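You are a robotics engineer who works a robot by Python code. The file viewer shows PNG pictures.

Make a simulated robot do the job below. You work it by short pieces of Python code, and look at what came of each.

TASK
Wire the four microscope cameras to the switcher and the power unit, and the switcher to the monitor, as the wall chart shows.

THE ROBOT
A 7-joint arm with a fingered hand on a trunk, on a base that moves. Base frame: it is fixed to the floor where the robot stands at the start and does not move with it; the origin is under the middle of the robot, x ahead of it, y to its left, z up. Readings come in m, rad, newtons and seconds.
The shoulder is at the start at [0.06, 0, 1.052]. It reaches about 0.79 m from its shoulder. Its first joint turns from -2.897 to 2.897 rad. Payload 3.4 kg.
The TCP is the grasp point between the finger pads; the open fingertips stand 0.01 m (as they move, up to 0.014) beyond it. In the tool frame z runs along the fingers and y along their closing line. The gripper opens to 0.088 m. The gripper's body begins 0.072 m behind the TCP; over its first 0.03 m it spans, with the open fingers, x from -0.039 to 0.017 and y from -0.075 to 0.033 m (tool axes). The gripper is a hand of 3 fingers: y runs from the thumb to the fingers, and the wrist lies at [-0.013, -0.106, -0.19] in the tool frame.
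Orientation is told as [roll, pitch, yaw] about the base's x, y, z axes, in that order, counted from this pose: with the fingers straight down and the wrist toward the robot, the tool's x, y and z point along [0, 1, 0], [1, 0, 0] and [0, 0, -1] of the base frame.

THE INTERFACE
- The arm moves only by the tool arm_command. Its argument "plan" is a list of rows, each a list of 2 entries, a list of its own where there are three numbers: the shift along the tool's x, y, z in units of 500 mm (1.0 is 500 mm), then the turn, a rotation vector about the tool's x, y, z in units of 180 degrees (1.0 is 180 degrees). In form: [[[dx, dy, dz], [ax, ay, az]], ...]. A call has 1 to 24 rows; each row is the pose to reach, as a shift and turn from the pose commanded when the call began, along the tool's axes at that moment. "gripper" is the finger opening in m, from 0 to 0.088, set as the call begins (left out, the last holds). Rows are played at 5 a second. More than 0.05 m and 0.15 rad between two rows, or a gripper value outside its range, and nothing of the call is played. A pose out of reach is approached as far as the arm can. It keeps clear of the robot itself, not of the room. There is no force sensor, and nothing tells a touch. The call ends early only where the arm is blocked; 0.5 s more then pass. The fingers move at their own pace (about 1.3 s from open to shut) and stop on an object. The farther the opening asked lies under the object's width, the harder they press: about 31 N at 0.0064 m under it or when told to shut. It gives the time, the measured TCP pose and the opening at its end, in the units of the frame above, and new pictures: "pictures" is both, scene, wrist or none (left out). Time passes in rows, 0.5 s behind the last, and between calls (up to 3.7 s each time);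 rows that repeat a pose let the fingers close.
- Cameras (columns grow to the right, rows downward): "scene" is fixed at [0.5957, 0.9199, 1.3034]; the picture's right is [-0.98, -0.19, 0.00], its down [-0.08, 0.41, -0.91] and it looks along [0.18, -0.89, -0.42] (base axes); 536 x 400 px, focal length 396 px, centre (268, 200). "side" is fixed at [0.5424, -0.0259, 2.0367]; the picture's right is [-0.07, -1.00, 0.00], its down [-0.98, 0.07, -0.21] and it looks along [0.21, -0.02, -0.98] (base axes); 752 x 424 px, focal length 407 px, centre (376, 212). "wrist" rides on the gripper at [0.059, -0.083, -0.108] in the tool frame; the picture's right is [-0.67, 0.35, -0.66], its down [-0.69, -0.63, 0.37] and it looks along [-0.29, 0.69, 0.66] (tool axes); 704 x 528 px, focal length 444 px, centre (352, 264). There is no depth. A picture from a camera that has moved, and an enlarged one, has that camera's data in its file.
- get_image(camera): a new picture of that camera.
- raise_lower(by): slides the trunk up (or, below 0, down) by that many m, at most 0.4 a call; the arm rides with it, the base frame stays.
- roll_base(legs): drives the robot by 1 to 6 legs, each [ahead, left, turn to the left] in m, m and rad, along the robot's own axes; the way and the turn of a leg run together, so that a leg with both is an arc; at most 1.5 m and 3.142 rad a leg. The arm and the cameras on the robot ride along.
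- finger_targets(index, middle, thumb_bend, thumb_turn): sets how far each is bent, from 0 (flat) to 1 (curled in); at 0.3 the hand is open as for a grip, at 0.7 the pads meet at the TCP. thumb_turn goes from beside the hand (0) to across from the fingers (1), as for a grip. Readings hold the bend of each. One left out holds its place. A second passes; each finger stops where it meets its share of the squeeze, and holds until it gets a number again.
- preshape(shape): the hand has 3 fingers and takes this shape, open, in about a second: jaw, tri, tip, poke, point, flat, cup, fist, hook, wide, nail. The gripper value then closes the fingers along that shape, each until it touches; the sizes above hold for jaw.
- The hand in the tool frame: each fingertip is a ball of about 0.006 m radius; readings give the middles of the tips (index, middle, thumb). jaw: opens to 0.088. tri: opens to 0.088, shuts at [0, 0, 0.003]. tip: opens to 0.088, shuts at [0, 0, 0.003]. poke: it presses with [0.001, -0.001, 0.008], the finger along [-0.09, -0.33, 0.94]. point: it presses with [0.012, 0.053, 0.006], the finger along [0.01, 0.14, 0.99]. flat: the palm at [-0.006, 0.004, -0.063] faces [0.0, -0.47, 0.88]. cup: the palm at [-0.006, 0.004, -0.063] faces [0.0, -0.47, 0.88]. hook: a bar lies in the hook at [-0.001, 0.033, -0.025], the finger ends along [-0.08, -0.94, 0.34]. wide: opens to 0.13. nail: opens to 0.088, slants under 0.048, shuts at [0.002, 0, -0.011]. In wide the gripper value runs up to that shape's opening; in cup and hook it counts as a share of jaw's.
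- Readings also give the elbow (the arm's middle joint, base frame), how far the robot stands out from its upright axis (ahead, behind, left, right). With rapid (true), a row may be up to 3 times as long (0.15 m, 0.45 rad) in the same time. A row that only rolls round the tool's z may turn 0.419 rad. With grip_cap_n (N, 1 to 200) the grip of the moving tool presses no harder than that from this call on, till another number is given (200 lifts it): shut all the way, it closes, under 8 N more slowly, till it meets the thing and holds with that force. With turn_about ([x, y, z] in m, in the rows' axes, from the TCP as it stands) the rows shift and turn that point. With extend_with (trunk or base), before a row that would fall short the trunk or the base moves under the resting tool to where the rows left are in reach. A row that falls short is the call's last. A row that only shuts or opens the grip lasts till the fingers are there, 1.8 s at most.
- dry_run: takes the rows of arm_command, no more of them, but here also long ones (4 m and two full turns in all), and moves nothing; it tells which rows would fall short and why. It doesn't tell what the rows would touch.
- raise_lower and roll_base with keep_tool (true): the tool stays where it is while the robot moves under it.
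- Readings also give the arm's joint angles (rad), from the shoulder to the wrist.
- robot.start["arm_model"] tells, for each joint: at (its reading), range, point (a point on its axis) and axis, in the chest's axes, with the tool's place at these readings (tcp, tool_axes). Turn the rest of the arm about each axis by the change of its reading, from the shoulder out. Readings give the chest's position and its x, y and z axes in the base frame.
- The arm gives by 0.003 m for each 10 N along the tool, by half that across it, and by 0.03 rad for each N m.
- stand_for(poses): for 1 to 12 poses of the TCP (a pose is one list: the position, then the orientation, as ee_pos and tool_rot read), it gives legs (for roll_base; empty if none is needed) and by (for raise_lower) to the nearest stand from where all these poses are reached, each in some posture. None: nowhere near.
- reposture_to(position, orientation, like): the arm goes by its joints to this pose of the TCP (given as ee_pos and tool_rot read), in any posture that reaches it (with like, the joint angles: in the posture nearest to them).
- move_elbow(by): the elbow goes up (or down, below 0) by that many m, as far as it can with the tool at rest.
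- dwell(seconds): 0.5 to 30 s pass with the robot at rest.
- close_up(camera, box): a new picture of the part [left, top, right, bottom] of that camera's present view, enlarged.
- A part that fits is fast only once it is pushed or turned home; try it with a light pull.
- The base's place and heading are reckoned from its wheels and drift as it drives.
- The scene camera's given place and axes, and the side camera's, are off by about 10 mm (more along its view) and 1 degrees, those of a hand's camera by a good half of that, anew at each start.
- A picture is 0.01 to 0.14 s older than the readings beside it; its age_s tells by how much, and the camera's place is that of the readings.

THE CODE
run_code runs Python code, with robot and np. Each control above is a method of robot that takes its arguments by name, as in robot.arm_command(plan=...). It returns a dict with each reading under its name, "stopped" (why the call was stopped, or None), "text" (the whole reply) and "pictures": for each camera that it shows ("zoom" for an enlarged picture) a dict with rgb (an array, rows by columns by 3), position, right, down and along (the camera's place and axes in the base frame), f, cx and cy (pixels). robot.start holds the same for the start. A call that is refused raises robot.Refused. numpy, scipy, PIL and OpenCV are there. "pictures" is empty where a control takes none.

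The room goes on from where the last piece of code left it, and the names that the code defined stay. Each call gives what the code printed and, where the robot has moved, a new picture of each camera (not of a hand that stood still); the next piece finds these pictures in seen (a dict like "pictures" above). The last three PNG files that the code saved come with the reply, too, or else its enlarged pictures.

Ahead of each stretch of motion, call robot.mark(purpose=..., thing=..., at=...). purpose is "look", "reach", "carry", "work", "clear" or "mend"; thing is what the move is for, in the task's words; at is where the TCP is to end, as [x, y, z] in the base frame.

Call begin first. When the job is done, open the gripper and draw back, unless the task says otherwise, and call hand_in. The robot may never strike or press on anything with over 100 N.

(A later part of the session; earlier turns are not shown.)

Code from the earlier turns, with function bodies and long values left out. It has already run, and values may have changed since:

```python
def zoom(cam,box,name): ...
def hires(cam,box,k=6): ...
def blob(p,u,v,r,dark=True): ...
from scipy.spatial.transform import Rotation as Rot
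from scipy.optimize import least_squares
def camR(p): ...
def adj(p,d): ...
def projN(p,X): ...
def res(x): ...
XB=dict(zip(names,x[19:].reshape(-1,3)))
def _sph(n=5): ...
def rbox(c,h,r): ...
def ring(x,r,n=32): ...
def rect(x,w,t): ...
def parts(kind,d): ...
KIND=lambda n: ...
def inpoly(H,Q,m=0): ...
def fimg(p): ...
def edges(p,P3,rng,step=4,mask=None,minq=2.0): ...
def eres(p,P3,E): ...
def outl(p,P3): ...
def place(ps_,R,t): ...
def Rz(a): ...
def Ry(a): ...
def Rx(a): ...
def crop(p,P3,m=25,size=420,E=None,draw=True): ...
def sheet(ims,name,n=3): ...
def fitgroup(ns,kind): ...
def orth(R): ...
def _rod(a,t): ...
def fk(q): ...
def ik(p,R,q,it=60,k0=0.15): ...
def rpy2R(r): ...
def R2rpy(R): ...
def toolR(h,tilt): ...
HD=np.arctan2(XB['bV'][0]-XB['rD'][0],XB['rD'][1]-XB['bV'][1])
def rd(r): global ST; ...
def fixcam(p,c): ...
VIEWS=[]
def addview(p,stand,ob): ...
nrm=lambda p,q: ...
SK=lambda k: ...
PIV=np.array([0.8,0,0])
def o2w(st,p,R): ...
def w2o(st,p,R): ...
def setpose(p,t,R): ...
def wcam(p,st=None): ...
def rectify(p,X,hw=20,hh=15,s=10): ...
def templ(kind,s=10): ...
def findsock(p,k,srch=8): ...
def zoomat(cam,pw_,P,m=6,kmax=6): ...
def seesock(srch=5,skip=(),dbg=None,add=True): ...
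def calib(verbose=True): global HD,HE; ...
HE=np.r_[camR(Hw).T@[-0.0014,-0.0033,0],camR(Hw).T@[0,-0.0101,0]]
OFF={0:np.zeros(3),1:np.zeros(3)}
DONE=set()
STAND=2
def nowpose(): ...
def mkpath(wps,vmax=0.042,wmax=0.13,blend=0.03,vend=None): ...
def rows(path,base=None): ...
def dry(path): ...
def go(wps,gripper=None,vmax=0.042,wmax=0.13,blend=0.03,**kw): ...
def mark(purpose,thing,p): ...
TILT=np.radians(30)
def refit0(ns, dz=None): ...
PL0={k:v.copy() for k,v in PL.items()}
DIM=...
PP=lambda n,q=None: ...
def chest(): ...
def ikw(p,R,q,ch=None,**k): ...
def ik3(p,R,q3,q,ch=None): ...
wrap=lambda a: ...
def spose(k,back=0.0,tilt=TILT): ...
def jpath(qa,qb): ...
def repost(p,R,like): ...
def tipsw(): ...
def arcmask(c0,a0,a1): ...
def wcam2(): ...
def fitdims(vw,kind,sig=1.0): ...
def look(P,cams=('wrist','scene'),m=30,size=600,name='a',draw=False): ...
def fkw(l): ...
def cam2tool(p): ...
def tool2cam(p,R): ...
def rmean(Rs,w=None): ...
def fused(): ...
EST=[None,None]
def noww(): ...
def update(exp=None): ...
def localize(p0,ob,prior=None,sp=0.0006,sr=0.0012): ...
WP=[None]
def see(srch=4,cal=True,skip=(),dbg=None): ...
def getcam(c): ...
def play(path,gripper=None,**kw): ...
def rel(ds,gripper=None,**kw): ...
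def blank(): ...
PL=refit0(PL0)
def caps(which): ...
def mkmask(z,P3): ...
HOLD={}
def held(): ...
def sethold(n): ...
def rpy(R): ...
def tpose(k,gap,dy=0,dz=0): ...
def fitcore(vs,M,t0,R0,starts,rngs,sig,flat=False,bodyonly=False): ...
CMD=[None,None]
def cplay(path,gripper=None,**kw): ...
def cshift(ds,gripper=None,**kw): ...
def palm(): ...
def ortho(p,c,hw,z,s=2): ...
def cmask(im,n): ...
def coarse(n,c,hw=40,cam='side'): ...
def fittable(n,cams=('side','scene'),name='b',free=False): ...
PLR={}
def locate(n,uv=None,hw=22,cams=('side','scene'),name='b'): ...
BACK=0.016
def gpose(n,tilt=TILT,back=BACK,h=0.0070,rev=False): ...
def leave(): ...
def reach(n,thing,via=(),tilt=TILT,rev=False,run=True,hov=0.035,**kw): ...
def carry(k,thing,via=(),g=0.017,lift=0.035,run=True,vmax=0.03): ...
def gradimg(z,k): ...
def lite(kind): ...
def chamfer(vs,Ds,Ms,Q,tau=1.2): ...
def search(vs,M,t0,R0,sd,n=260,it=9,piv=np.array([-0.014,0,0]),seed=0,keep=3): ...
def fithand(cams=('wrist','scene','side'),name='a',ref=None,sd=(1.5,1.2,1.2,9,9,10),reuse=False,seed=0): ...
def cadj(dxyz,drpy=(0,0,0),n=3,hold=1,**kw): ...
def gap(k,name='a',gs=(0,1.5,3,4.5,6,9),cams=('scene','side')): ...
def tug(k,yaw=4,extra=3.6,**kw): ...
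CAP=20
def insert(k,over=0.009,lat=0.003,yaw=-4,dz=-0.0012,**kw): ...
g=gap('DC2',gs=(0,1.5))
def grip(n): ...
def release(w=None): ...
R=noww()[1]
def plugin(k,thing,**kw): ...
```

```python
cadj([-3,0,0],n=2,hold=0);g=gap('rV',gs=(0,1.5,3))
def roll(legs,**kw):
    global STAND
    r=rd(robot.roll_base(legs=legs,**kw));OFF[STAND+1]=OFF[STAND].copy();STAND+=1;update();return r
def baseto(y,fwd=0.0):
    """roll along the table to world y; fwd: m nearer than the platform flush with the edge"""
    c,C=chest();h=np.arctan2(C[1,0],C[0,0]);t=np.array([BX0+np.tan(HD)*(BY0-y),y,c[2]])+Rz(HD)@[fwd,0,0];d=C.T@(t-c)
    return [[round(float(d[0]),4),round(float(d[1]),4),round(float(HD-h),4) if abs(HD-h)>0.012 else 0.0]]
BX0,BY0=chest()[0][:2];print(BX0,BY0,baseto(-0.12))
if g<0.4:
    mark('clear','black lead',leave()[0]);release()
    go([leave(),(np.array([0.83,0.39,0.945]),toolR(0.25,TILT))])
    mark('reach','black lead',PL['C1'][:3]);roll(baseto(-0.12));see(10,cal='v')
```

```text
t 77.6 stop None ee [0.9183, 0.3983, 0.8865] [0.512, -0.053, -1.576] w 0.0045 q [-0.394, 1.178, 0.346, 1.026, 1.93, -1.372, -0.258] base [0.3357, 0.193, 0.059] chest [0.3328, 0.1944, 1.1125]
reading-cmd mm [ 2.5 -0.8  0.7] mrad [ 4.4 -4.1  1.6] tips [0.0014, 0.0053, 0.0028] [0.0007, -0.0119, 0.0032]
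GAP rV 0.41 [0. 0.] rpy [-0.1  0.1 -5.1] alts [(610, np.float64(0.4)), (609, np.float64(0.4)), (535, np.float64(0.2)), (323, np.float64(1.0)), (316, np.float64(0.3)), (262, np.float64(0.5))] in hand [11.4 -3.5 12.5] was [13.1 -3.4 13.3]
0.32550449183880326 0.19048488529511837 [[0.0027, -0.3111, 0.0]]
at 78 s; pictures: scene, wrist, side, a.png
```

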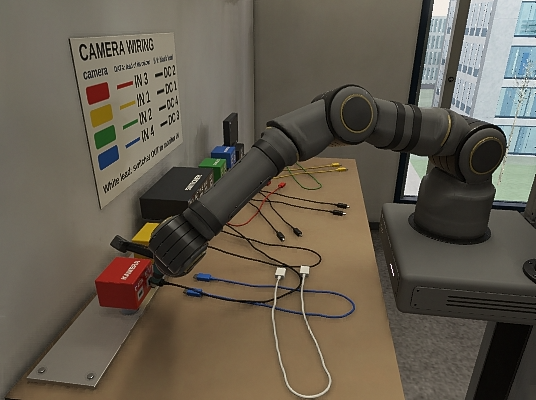

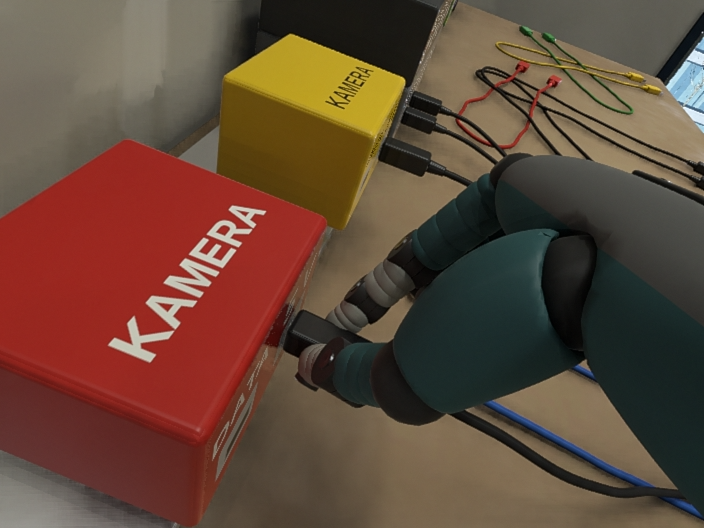

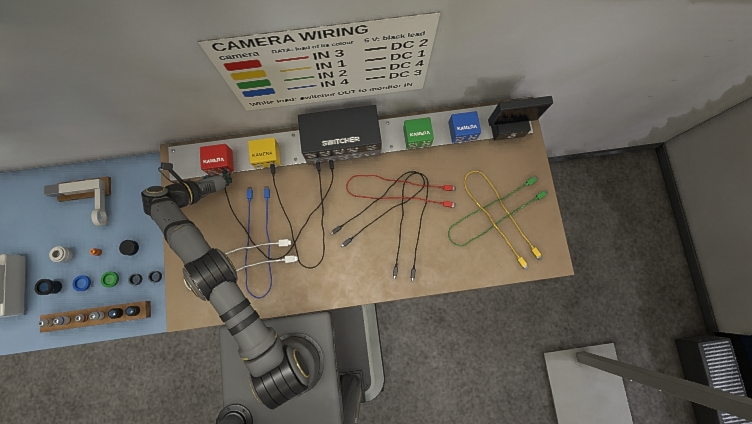

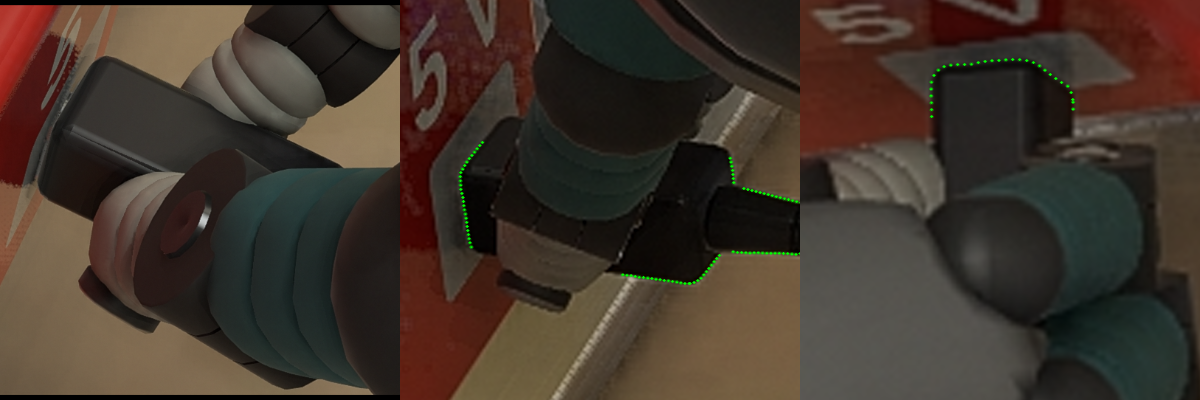

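```python
cshift([[3,0,0],[6.5,0.8,0],[8,1.2,0],[8,1.2,0],[5,0.2,0],[2.5,-0.3,0]]);g=gap('rV',gs=(0,1.5))
if g<0.25:
    mark('clear','black lead',leave()[0]);release()
    go([leave(),(np.array([0.83,0.39,0.945]),toolR(0.25,TILT))])
    mark('reach','black lead',PL['C1'][:3]);roll(baseto(-0.12));see(10,cal='v')
```

```text
t 79.3 stop None ee [0.9186, 0.3965, 0.8863] [0.511, -0.055, -1.578] w 0.0039 q [-0.394, 1.183, 0.347, 1.014, 1.932, -1.375, -0.267] base [0.3358, 0.193, 0.059] chest [0.3324, 0.1945, 1.1125]
reading-cmd mm [ 0.3 -1.1  0.3] mrad [ 4.1 -3.4  1.5] tips [0.0007, 0.0062, 0.005] [0.0013, -0.0123, 0.0024]
GAP rV 0.39 [0. 0.] rpy [ 0.6  0.4 -5. ] alts [(611, np.float64(0.4)), (539, np.float64(0.2)), (339, np.float64(1.0)), (337, np.float64(1.5)), (298, np.float64(0.2)), (254, np.float64(0.5))] in hand [11.4 -4.  12. ] was [13.1 -3.4 13.3]
at 79 s; pictures: scene, wrist, side, a.png
```

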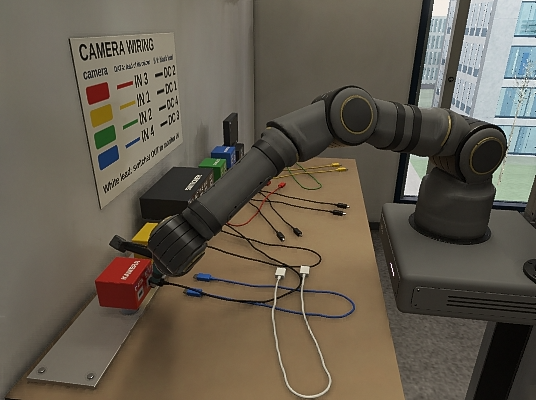

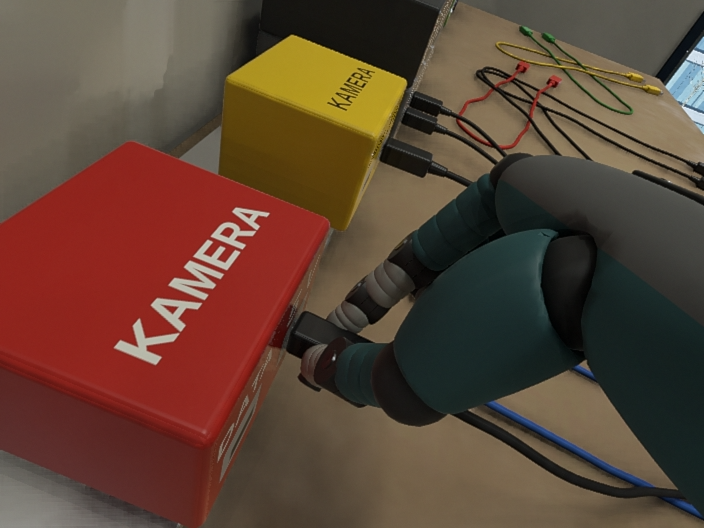

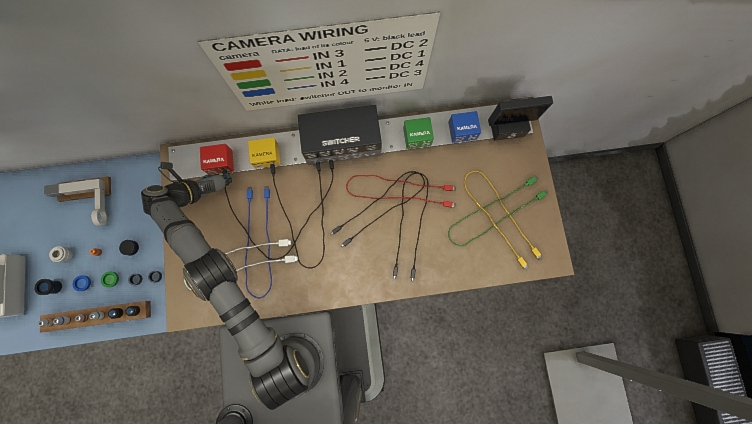

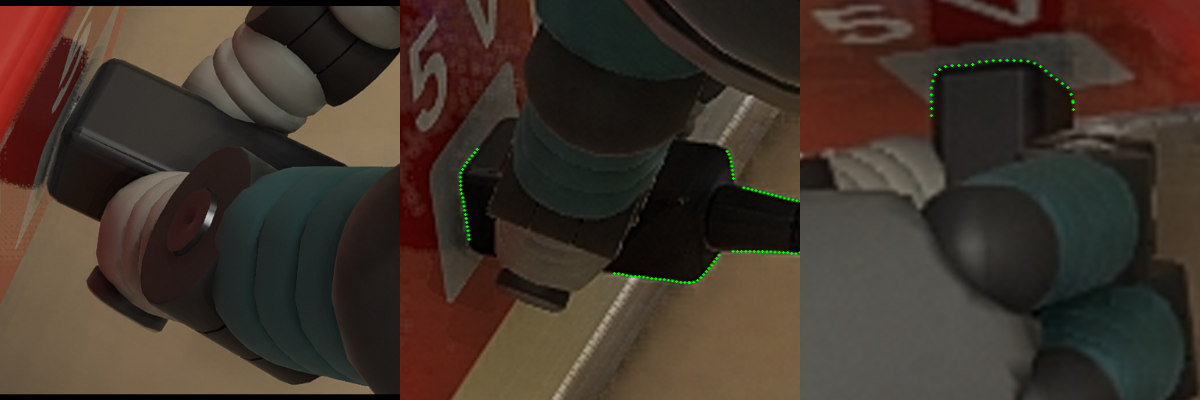

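```python
mark('clear','black lead',leave()[0]);release();g=gap('rV',gs=(0,1.5))
```

```text
t 81.4 stop None ee [0.9206, 0.3966, 0.8855] [0.511, -0.055, -1.58] w 0.0217 q [-0.394, 1.185, 0.347, 1.012, 1.932, -1.375, -0.267] base [0.3357, 0.193, 0.059] chest [0.3325, 0.1943, 1.1125]
reading-cmd mm [ 1.5 -1.9  0.2] mrad [ 3.7 -2.7 -1. ] tips [-0.0007, 0.0188, 0.0045] [0.0, -0.0177, 0.003]
GAP rV 0.41 [-0.1  0. ] rpy [ 1.8 -0.5 -4.1] alts [(546, np.float64(0.4)), (544, np.float64(0.4)), (540, np.float64(0.0)), (464, np.float64(0.1)), (409, np.float64(1.3)), (227, np.float64(0.8))] in hand [10.3 -4.7 11.3] was [13.1 -3.4 13.3]
at 81 s; pictures: scene, wrist, side, a.png
```

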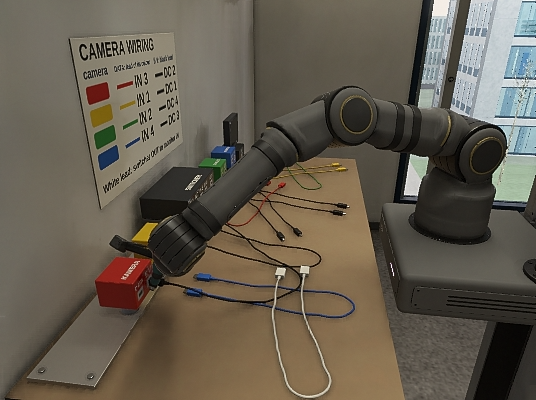

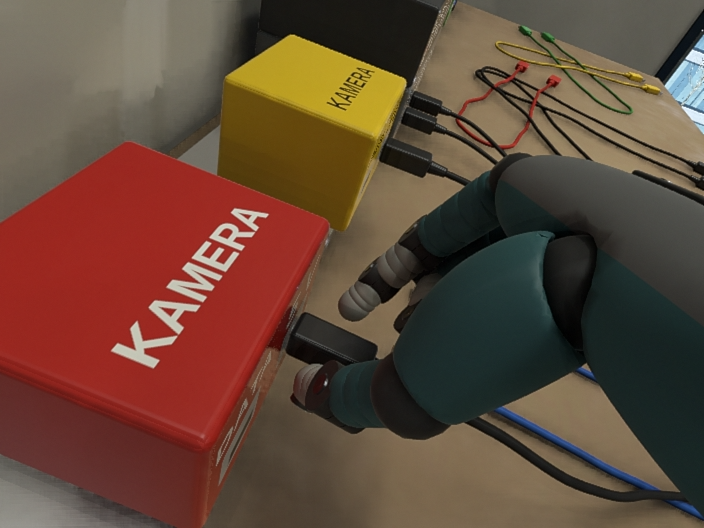

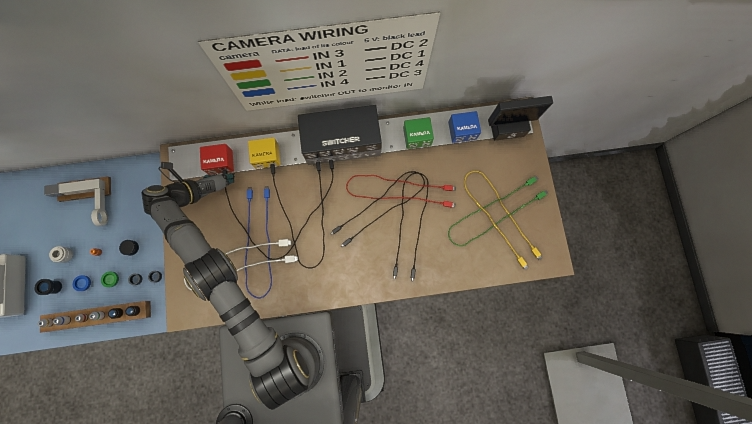

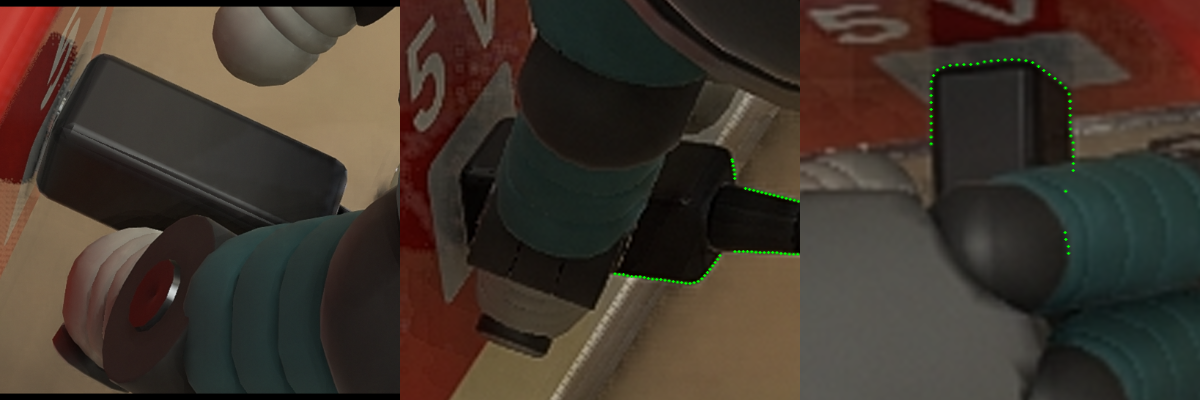

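```python
mark('mend','black plug askew in the red camera 5 V',noww()[0])
R=toolR(HD+np.radians(1),TILT);p=XB['rV']+Rz(HD)@[-0.017,0.0008,0.0008]-R@[0,-0.0015,0.0036];print((Rz(-HD)@(p-noww()[0])*1000).round(1))
go([(p,R)],vmax=0.01,wmax=0.06);CMD[0],CMD[1]=noww()
cshift([[0,0,0],[0,0,0],[3,0.3,0],[6,1,-0.5],[7,1.2,-0.5],[4,0.3,0],[1.5,0,0]],gripper=0.0,grip_cap_n=16);g=gap('rV',gs=(0,1.5))
```

```text
[-3.6  2.4 -1.2]
t 82.9 stop None ee [0.9159, 0.3975, 0.8844] [0.521, -0.002, -1.486] w 0.0217 q [-0.349, 1.084, 0.358, 1.203, 1.89, -1.241, -0.222] base [0.3357, 0.193, 0.059] chest [0.3324, 0.1942, 1.1125]
reading-expected mm [-0.5 -0.1  0.2] mrad [-2.5  3.6 -0.5]
t 85.6 stop None ee [0.9161, 0.399, 0.8849] [0.517, -0.004, -1.486] w 0.0048 q [-0.351, 1.091, 0.36, 1.192, 1.892, -1.244, -0.229] base [0.3357, 0.193, 0.059] chest [0.3323, 0.1939, 1.1125]
reading-cmd mm [-2.   0.8 -0.6] mrad [-1.9  4.8 -0.6] tips [0.0011, 0.0093, 0.0038] [0.0006, -0.0101, 0.0022]
GAP rV 0.06 [-0.1  0. ] rpy [ 0.4 -0.6 -1.1] alts [(685, np.float64(0.1)), (669, np.float64(0.0)), (458, np.float64(0.1)), (456, np.float64(0.2)), (438, np.float64(0.1)), (412, np.float64(0.0))] in hand [15.2  0.3 12.6] was [13.1 -3.4 13.3]
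at 86 s; pictures: scene, wrist, side, a.png
```

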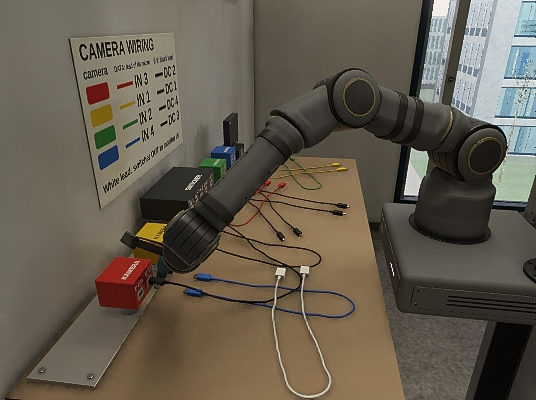

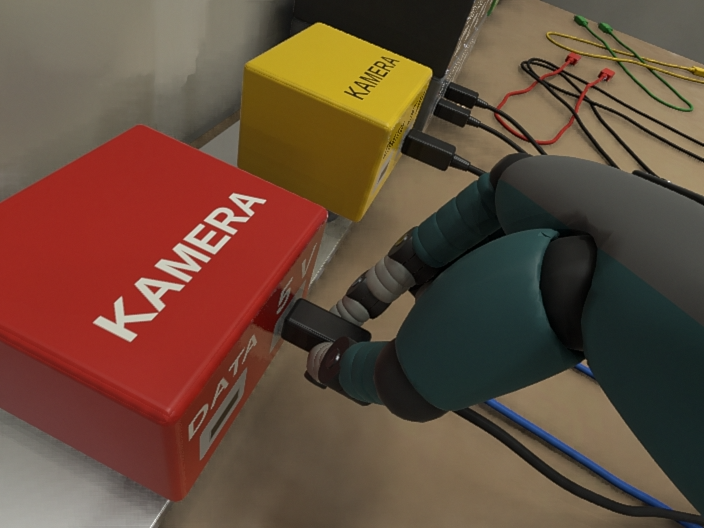

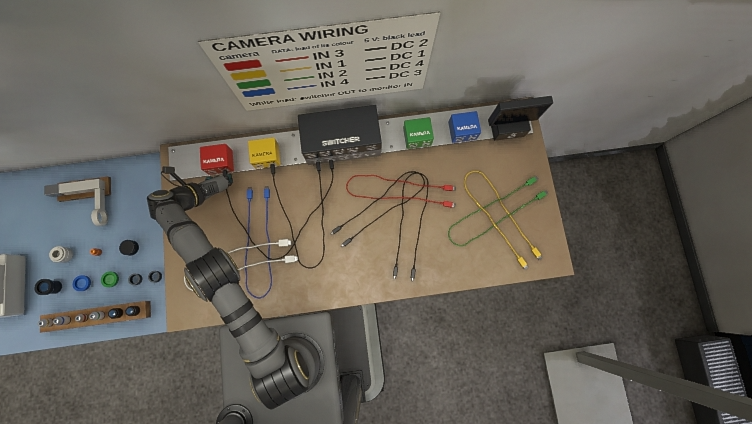

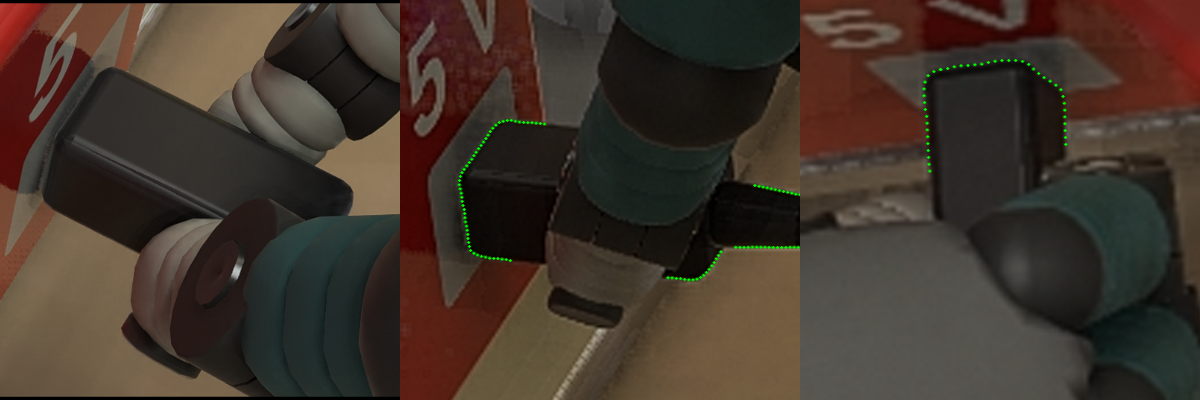

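```python
mark('clear','black lead',[0.83,0.39,0.945]);release()
go([leave(),(np.array([0.82,0.39,0.945]),toolR(0.25,TILT))])
mark('reach','black lead',PL['C1'][:3]);roll(baseto(-0.12));see(12,cal='v')
def simj(path,q=None,ch=None,show_=True):
    q=np.array(ST['joint angles'] if q is None else q,float);c,C=chest() if ch is None else ch;out=[];prev=None
    for p,R in path:
        p=C.T@(p-c);R=C.T@R;a0,B0,_,_=fk(q)
        for s in np.linspace(0,1,7)[1:]:
            pp=a0+(p-a0)*s;RR=Rot.from_rotvec(Rot.from_matrix(R@B0.T).as_rotvec()*s).as_matrix()@B0
            for i in range(2):
                a,B,J,P=fk(q);e=np.r_[pp-a,Rot.from_matrix(RR@B.T).as_rotvec()];q=q+J.T@np.linalg.solve(J@J.T+1e-5*np.eye(6),e)
        out.append(q.copy())
    out=np.array(out)
    if show_: print('sim q end',out[-1].round(2),'q5',out[:,4].min().round(2),out[:,4].max().round(2),'q6',out[:,5].min().round(2),out[:,5].max().round(2),'min|q6|',abs(out[:,5]).min().round(2),'q7',out[:,6].min().round(2),out[:,6].max().round(2),'q4',out[:,3].min().round(2),out[:,3].max().round(2))
    return out
locate('C1')
```

```text
t 87.1 stop None ee [0.9168, 0.4005, 0.8843] [0.521, -0.003, -1.482] w 0.0228 q [-0.351, 1.091, 0.358, 1.19, 1.89, -1.243, -0.227] base [0.3357, 0.193, 0.059] chest [0.3324, 0.1942, 1.1125]
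reading-cmd mm [-0.3  1.2 -0.3] mrad [-1.3  1.2  1.7] tips [0.0002, 0.0182, 0.0041] [0.0003, -0.0182, 0.0013]
t 88.7 stop None ee [0.8254, 0.3961, 0.9435] [0.533, -0.003, -1.315] w 0.0228 q [-0.305, 0.642, 0.44, 1.81, 1.861, -1.143, -0.089] base [0.3357, 0.193, 0.059] chest [0.3322, 0.1941, 1.1125]
reading-expected mm [-0.7 -0.7 -1.1] mrad [-0.5 -6.5 -0.8]
t 90.8 stop None ee [0.8472, 0.0855, 0.9454] [0.528, -0.003, -1.31] w 0.0228 q [-0.305, 0.642, 0.44, 1.808, 1.862, -1.143, -0.091] base [0.3566, -0.1216, 0.062] chest [0.3557, -0.1179, 1.1128]
IN1!(4.1,1.5|0.83,1.17) IN2(4.4,1.3|0.94,1.17) IN3(4.5,1.2|0.95,1.17) IN4(4.6,1.1|0.95,1.16) OUT(4.8,0.9|0.95,1.14) DC3(4.7,1.5|0.96,1.12) DC4(4.8,1.4|0.96,1.12) gD(4.8,0.7|0.95,1.17) gV(4.7,0.5|0.97,1.15) bD(4.5,0.2|0.95,1.18) bV(4.2,0.1|0.96,1.14)
chi2 84 n 373 HE [0.3 5.4 1.9 7.2 2.7 0.5] +- [0.3 0.3 0.3 0.9 1.3 1.7] OFF [-8.3 -3.  -8.3] +- [1.6 1.7 3.1]
pitch 39.99 DC1 [0.946  0.1223 0.8484] HD 0.0622 last d [[-0.8, -0.9, -0.4, 5.4, -0.1, -0.2], [0.1, 0.0, 0.3, 0.1, -0.1, -0.7], [0.0, 0.0, 0.4, 0.7, -0.3, -0.0]]
loc d [-0.32  0.93 -0.81  0.2   0.49  0.47] chi2 5.3/20
coarse C1 0.54 [ 0.7486  0.0563  0.8248 -1.2043] -69.0
scores [(237, [0.0, -0.0, -2.0]), (227, [-0.0, -0.0, -0.0]), (207, [0.0, 0.0, 2.0])]
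fit dx [-1.72 -0.07 -0.51  0.03 -0.03 -2.05] sd [0.38 0.09 0.28 0.3  0.3  0.38] med [('side', 62, 0.26), ('scene', 35, 0.17)]
C1 [ 0.7475  0.0578  0.8244 -1.24  ] heading -71.0 [  0.   -0.  -74.6]
at 91 s; pictures: scene, wrist, side, b.png
```

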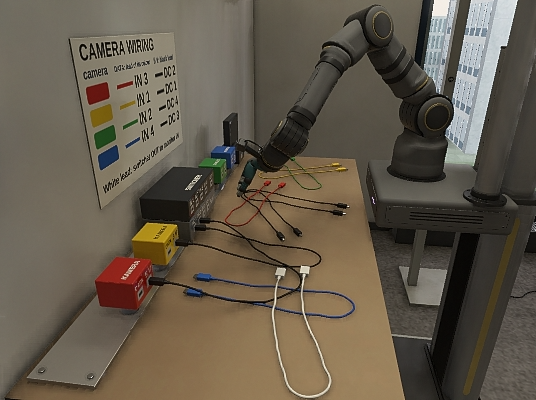

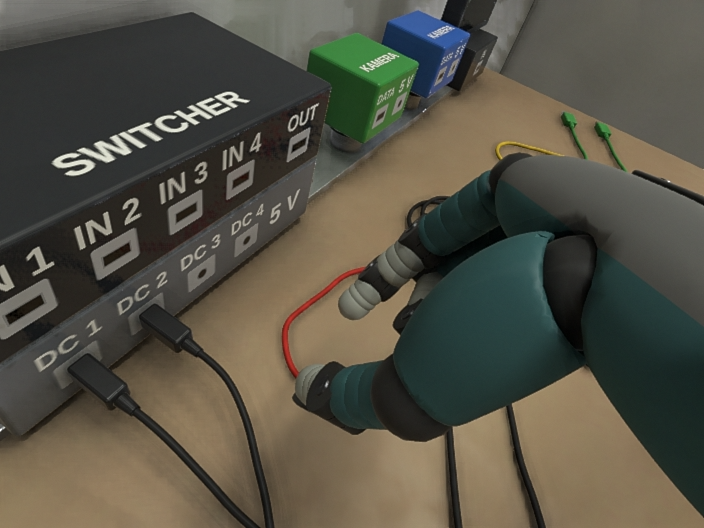

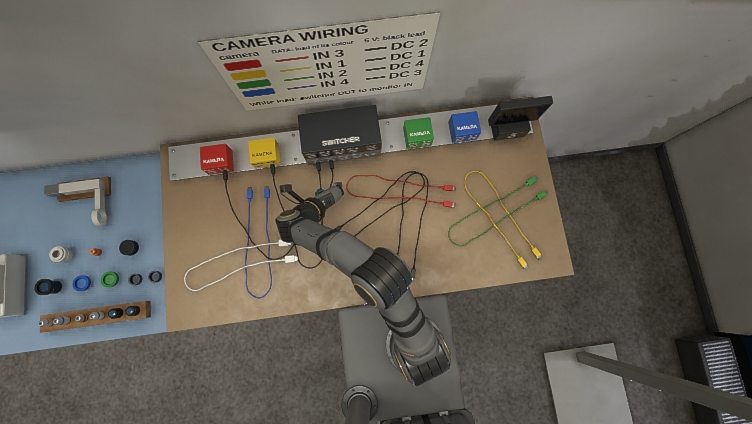

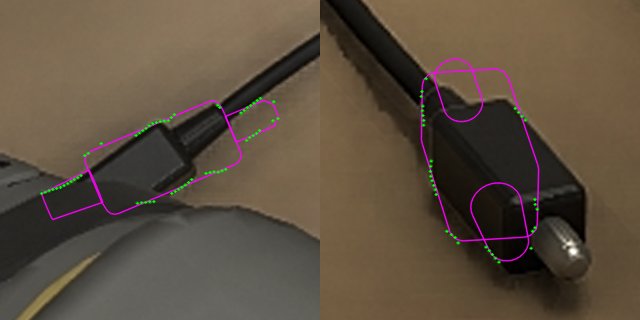

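```python
def offfit():
    vs=[v for v in VIEWS if v['stand']==STAND];Rhe=Rot.from_rotvec(HE[3:]).as_matrix();o0=OFF[STAND-1].copy()
    def f(x):
        o=x[:3]/1000;r=[(o-o0)/[0.02,0.02,0.012]]
        for i,v in enumerate(vs):
            d=x[3+6*i:9+6*i]/1000;Z_=Rz(o[2]);t=Z_@(v['position']+v['R']@HE[:3]-PIV)+PIV+[o[0],o[1],0]+d[:3];R=Rot.from_rotvec(d[3:]).as_matrix()@Z_@v['R']@Rhe
            c=(np.array([XB[k] for k in v['ob']])-t)@R;e=c[:,:2]/c[:,2:]-np.array(list(v['ob'].values()))
            r+=[(e/np.sqrt(1.2e-4**2+(5e-5/c[:,2:])**2)).ravel(),d[:3]/0.0007,d[3:]/0.0015]
        return np.concatenate(r)
    s=least_squares(f,np.r_[OFF[STAND]*1000,np.zeros(6*len(vs))]);s=least_squares(f,s.x,loss='soft_l1',f_scale=2);OFF[STAND]=s.x[:3]/1000;print('OFF',s.x[:3].round(1),'chi2 %.0f/%d'%(2*s.cost,len(s.fun)-len(s.x)))
def see(srch=6,cal=True,skip=(),dbg=None):
    ob=seesock(srch,skip,dbg,add=cal)
    if cal and ob:
        po=w2o(STAND,*noww());offfit();EST[0],EST[1]=o2w(STAND,*po)
    p=localize(robot.get_image(camera='wrist')['pictures']['wrist'],ob,sp=0.0008,sr=0.0017);EST[0],EST[1]=cam2tool(p);WP[0]=p;return p
ZT=XB['DC1'][2]-0.0299
for n,v in refit0([n for n in PL0 if n[0] in 'CDRGY']).items(): PL[n]=v
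fittable('C1',('scene',));print(ZT,HD)
pg,Rg=gpose('C1')
for via in ([(np.array([0.76,0.06,0.90]),toolR(0.8,TILT))],[(np.array([0.73,0.05,0.89]),toolR(0.6,TILT))],[]):
    path=mkpath(via+[(pg+[0,0,0.035],Rg),(pg,Rg)]);print(len(path));o=simj(path)
print(o.round(2))
```

```text
scores [(141, [0.0, -0.0, -3.0]), (125, [0.0, 0.0, -2.0]), (113, [0.0, 0.0, 4.0])]
fit dx [-0.12 -0.49  0.    0.01  0.   -2.95] sd [0.4  0.18 0.15 0.3  0.28 0.58] med [('scene', 54, 0.15)]
C1 [0.7338 0.0925 0.8245 2.0433] heading 117.1 [  0.    0.  113.5]
0.8185056266842974 0.062185002483178604
17
sim q end [ 0.49  0.86  0.58  2.21 -0.99 -0.36  0.62] q5 -1.02 1.82 q6 -1.1 -0.31 min|q6| 0.31 q7 -0.07 0.72 q4 1.88 2.49
17
sim q end [ 0.39  0.82  0.48  2.21 -1.04 -0.42  0.72] q5 -1.07 1.82 q6 -1.09 -0.38 min|q6| 0.38 q7 -0.04 0.83 q4 1.91 2.55
17
sim q end [ 0.62  0.94  0.71  2.21 -0.86 -0.27  0.4 ] q5 -0.87 1.82 q6 -1.1 -0.22 min|q6| 0.22 q7 -0.09 0.46 q4 1.86 2.39
[[-0.3   0.62  0.44  1.86  1.82 -1.1  -0.09]
 [-0.28  0.58  0.44  1.96  1.74 -1.   -0.08]
 [-0.26  0.54  0.43  2.05  1.63 -0.91 -0.06]
 [-0.24  0.5   0.41  2.13  1.49 -0.81 -0.03]
 [-0.22  0.47  0.4   2.21  1.33 -0.73  0.01]
 [-0.19  0.45  0.39  2.27  1.14 -0.65  0.08]
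 [-0.13  0.45  0.39  2.32  0.92 -0.6   0.17]
 [-0.06  0.45  0.41  2.35  0.68 -0.56  0.25]
 [ 0.04  0.47  0.44  2.38  0.44 -0.53  0.32]
 [ 0.14  0.49  0.48  2.39  0.2  -0.51  0.37]
 [ 0.25  0.53  0.53  2.39 -0.02 -0.48  0.41]
 [ 0.36  0.58  0.59  2.37 -0.24 -0.45  0.43]
 [ 0.47  0.64  0.65  2.35 -0.44 -0.39  0.45]
 [ 0.59  0.73  0.73  2.31 -0.65 -0.32  0.46]
 [ 0.7   0.84  0.81  2.27 -0.85 -0.22  0.46]
 [ 0.66  0.91  0.75  2.23 -0.87 -0.24  0.42]
 [ 0.62  0.94  0.71  2.21 -0.86 -0.27  0.4 ]]
at 91 s; pictures: b.png
```

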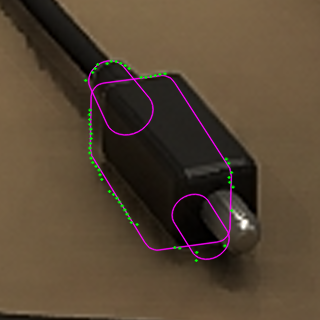

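```python
def fittable(n,cams=('side','scene'),name='b',sd=(2,2,0.1,0.2,0.2,5),fingers=False):
    kind=KIND(n);M=parts(kind,DIM[kind]);t0,R0=PL[n][:3].copy(),Rz(PL[n][3]);t0[2]=ZT+DIM[kind][2]/2000+0.0001;vs=[]
    for c in cams:
        z=zoomat(c,getcam(c),np.concatenate(place(M,R0,t0)),8 if c!='wrist' else 20);k=z['f']/np.linalg.norm(t0-z['position'])/1000;vs.append((c,z,k,mkmask(z,caps('ti')) if fingers else None))
    st=search(vs,lite(kind),t0,R0,sd,n=150,it=7,keep=2)+[np.zeros(6)]
    t,R,Q,Es=fitcore(vs,M,t0,R0,st,(1.0,0.6),np.array(sd)*1.5)
    PL[n]=np.r_[t,np.arctan2(R[1,0],R[0,0])];print(n,PL[n],'heading',np.degrees(PL[n][3]).round(1),rpy(R));PLR[n]=R
    if name: sheet([crop(z,Q,8*k,320,E) for (c,z,k,m),E in zip(vs,Es)],name,len(vs))
fittable('C1',('scene','side'),sd=(3,3,0.1,0.2,0.2,6))
```

```text
scores [(767, [0.0, -0.0, 5.0]), (766, [0.0, -0.0, 5.0]), (268, [-0.0, -0.0, 0.0])]
fit dx [ 0.27  2.66  0.09  0.04 -0.12  5.4 ] sd [0.19 0.06 0.11 0.3  0.3  0.26] med [('scene', 108, 0.07), ('side', 84, 0.11)]
C1 [0.7302 0.0909 0.8246 2.1375] heading 122.5 [  0.   -0.1 118.9]
at 91 s; pictures: b.png
```

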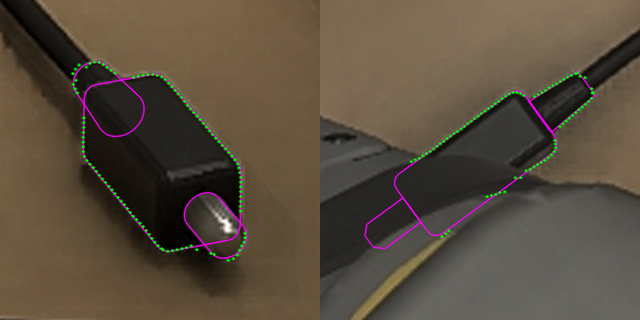

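```python
def show3(): pass
if reach('C1','black lead',[(np.array([0.76,0.06,0.90]),toolR(0.8,TILT))]):
    grip('C1')
    via=[(np.array([0.77,0.05,0.885]),toolR(0.8,TILT)),(np.array([0.84,0.04,0.875]),toolR(0.15,TILT))]
    p,R=noww();pt,Rt=tpose('DC3',0.017);simj(mkpath([(p+[0,0,0.03],R)]+via+[(pt,Rt)]))
    if carry('DC3','black lead to DC 3',via,lift=0.03): see();fithand(ref='DC3')
```

```text
19 every row is in reach
fingertips at the last pose, as now bent (base frame): [[0.763, 0.089, 0.826], [0.76, 0.054, 0.86], [0.733, 0.069, 0.828]]
t 95.2 stop None ee [0.749, 0.0761, 0.8296] [0.526, -0.006, 0.576] w 0.0274 q [0.627, 0.942, 0.696, 2.166, -1.314, -0.244, 0.768] base [0.3566, -0.1214, 0.06] chest [0.354, -0.1204, 1.1129]
reading-expected mm [ 0.9 -3.3  1.2] mrad [ 3.4 -4.2  1.2]
t 96.5 stop None ee [0.7486, 0.0763, 0.8291] [0.526, -0.004, 0.576] w 0.0076 q [0.625, 0.942, 0.695, 2.166, -1.309, -0.246, 0.764] base [0.3566, -0.1214, 0.062] chest [0.3539, -0.1203, 1.1127]
reading-expected mm [-0.8  0.2 -0.4] mrad [0.8 1.5 0.5]
tips [[0.0031, 0.0059, 0.0027], [-0.0067, -0.0035, -0.0408], [0.0014, -0.0134, 0.0024]] [15.6 -1.  14.8]
sim q end [-0.27  1.05  0.35  1.4   1.81 -1.16 -0.07] q5 -1.38 1.81 q6 -1.16 -0.21 min|q6| 0.21 q7 -0.07 0.86 q4 1.4 2.47
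21 every row is in reach
fingertips at the last pose, as now bent (base frame): [[0.924, 0.038, 0.851], [0.894, 0.046, 0.886], [0.922, 0.056, 0.851]]
t 101.4 stop None ee [0.9199, 0.0432, 0.8538] [0.526, -0.008, -1.502] w 0.0053 q [-0.286, 1.047, 0.325, 1.408, 1.82, -1.147, -0.072] base [0.3566, -0.1214, 0.062] chest [0.3545, -0.1186, 1.1142]
reading-expected mm [-0.7  0.7 -0.4] mrad [-3.7 -0.2 -2.2]
IN2(0.4,-0.0|0.96,1.11) IN3(-0.1,0.1|0.95,1.13) IN4(-0.6,0.1|0.95,1.15) OUT(-1.3,0.2|0.93,1.12) DC3(-0.5,-0.9|0.95,1.06) DC4(-1.0,-0.8|0.96,1.08)
OFF [-8.6 -2.6 -8.3] chi2 6/32
loc d [-0.36  1.55 -0.77 -2.25  1.22 -0.03] chi2 8.0/12
scores [(1071, [3.0, -2.0, 6.0]), (1070, [3.0, -2.0, 6.0]), (1069, [3.0, -2.0, 6.0])]
fit dx [-1.23  2.13  0.69  2.74 -1.77  5.52] sd [0.04 0.08 0.11 1.18 0.34 0.28] med [('wrist', 161, 0.04), ('scene', 74, 0.09), ('side', 50, 0.07)]
in hand [15.1 -4.5 13.2] plug rpy [ 2.4 -1.8  5.4]
front rel socket (in,left,up) mm [-19.09   5.74   0.18] tip [-9.83  6.62  0.47]
at 101 s; pictures: scene, wrist, side, a.png
```

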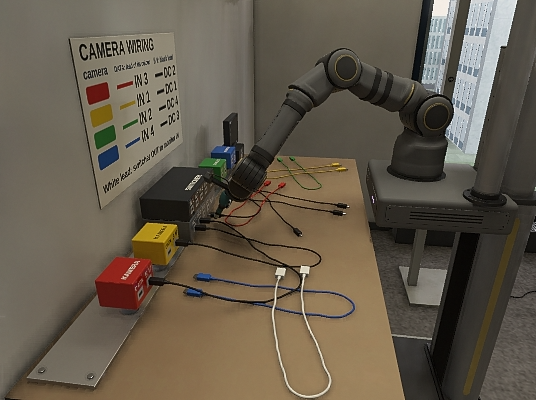

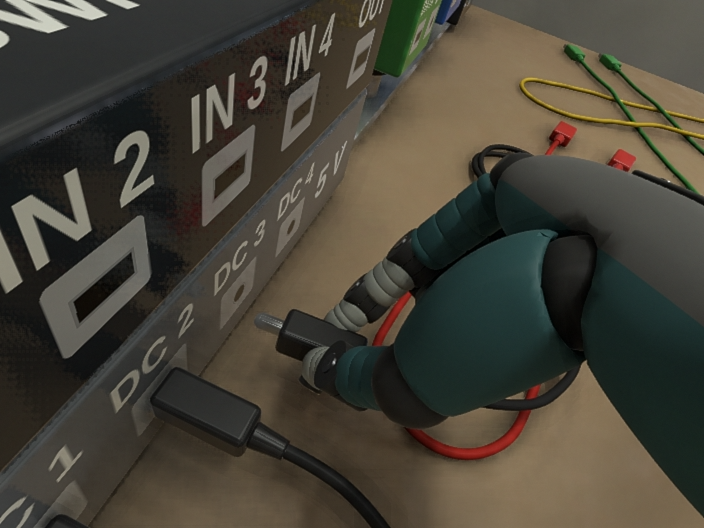

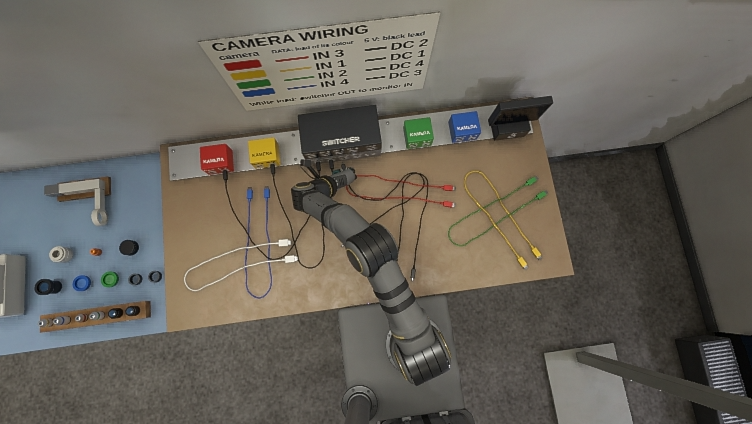

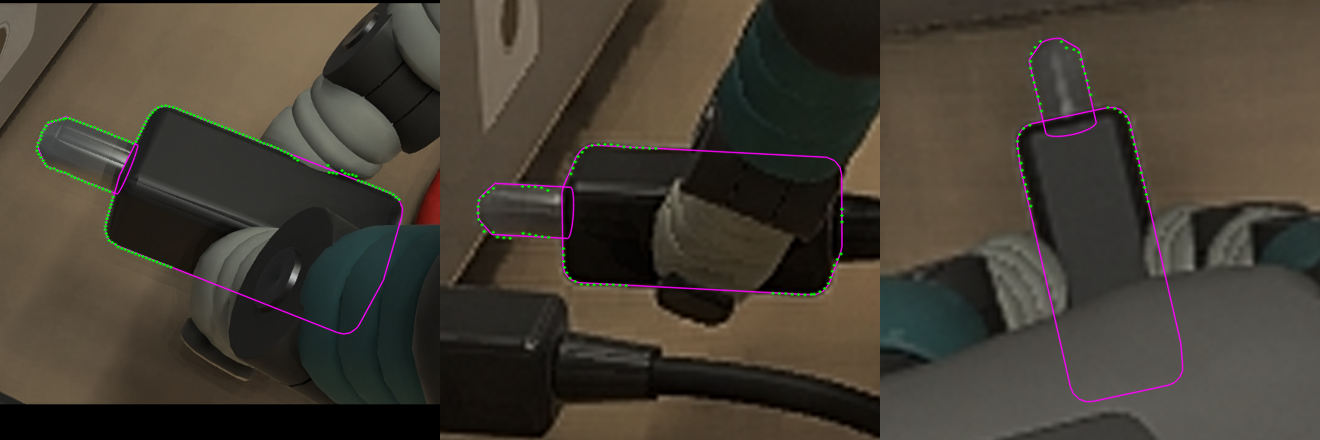

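```python
def ipose(k,g,lat=0,dz=0,yaw=0):
    c=np.array([-BACK,0,0]);Q=Rz(HD+np.radians(yaw));R=Q@HOLD['R'].T;f=XB[k]+Rz(HD)@(c+[-g,lat,dz])-Q@c;return f-R@HOLD['t'],R
def insert(k,over=0.0105,lat=0.0032,yaw=-4.5,dz=-0.0016,**kw):
    CMD[0],CMD[1]=noww();t0,Rp=held();d=Rz(-HD)@(t0+Rp[:,0]*0.0093-XB[k]);g0=0.0093-d[0];path=[]
    fr=[0.75,1] if np.hypot(d[1],d[2])<0.003 else [0.45,0.85,1];g1=min(0.0135,g0)
    for i,s in enumerate(fr):
        p,R=ipose(k,g0+(g1-g0)*(i+1)/len(fr));p0=CMD[0]+Rz(HD)@[(g0-g1)*(i+1)/len(fr),0,0];path.append(((1-s)*p0+s*p,rmean([CMD[1],R],[1-s+1e-9,s])))
    for g in [0.011,0.0085,0.0055,0.0025,-0.0005,-0.0035,-0.0035-(over-0.0035)*0.55,-over,-over]:
        s=np.clip((0.0053-g)/0.008,0,1);path.append(ipose(k,g,lat*s,dz*s,yaw*s))
    return cplay(path,**kw)
def tug(k,g=0.0006,hy=4.0):
    R0=Rz(HD)@HOLD['R'].T;y0=np.degrees(wrap(np.arctan2(-R0[0,1],R0[1,1])+np.pi-HD))
    p,R=ipose(k,g,0,0,hy-y0);cplay([((1-s)*CMD[0]+s*p,rmean([CMD[1],R],[1-s+1e-9,s])) for s in(0.3,0.6,0.85,1)]);return gap(k,gs=(0,1.5,3))
def plugin(k,thing,**kw):
    mark('work',thing,tpose(k,0)[0]);insert(k,**kw);g=gap(k)
    if 0.35<=g<2.5: cadj([g+1.7,0.3,-0.4],n=2,hold=0);g=gap(k,gs=(0,1.5,3))
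    if g<0.35:
        g=tug(k)
        if g<0.35: DONE.add(k);print('DONE',k)
R0=Rz(HD)@HOLD['R'].T;print(np.degrees(wrap(np.arctan2(-R0[0,1],R0[1,1])+np.pi-HD)))
plugin('DC3','black lead into DC 3')
```

```text
-5.393497647384635
t 104.3 stop None ee [0.9448, 0.0451, 0.8525] [0.497, -0.059, -1.674] w 0.0052 q [-0.335, 1.265, 0.337, 0.976, 1.939, -1.372, -0.229] base [0.3566, -0.1214, 0.062] chest [0.3524, -0.1185, 1.1124]
reading-cmd mm [-5.2 -0.9  1.4] mrad [-4.   2.2 -0.8] tips [0.0012, 0.0094, 0.0041] [-0.0032, -0.0093, 0.0007]
GAP DC3 0.44 [0.2 0. ] rpy [ 1.3 -1.2 -4.7] alts [(517, np.float64(0.4)), (512, np.float64(0.2)), (504, np.float64(0.5)), (336, np.float64(0.4)), (313, np.float64(1.4)), (305, np.float64(0.5))] in hand [10.3 -2.8 10.5] was [15.1 -4.5 13.2]
t 105.0 stop None ee [0.9465, 0.0454, 0.8534] [0.493, -0.06, -1.676] w 0.0051 q [-0.337, 1.271, 0.337, 0.962, 1.939, -1.375, -0.236] base [0.3565, -0.1214, 0.062] chest [0.3519, -0.1187, 1.1124]
reading-cmd mm [-6.  -1.1  2.2] mrad [-4.1  4.5 -1.5] tips [0.0012, 0.0094, 0.0041] [-0.0023, -0.0085, 0.0005]
GAP DC3 0.04 [ 0.4 -0. ] rpy [-0.  -1.1 -1.5] alts [(508, np.float64(0.0)), (508, np.float64(0.1)), (501, np.float64(0.4)), (308, np.float64(1.2)), (304, np.float64(1.3)), (303, np.float64(1.2))] in hand [ 9.3 -2.7 10.4] was [15.1 -4.5 13.2]
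t 106.7 stop None ee [0.9412, 0.041, 0.8534] [0.495, -0.053, -1.431] w 0.0051 q [-0.278, 1.089, 0.318, 1.321, 1.798, -1.141, -0.197] base [0.3567, -0.1214, 0.062] chest [0.3553, -0.1194, 1.1128]
reading-cmd mm [ 1.8 -0.7  0.6] mrad [ 2.3  2.4 -0.4] tips [0.0011, 0.0076, 0.0046] [-0.0005, -0.0112, 0.0024]
GAP DC3 0.17 [-0.2  0. ] rpy [1.6 0.1 0.6] alts [(569, np.float64(0.2)), (513, np.float64(0.0)), (432, np.float64(0.2)), (409, np.float64(-0.0)), (374, np.float64(1.2)), (369, np.float64(0.4))] in hand [13.6 -2.4 13.2] was [15.1 -4.5 13.2]
DONE DC3
at 107 s; pictures: scene, wrist, side, a.png
```

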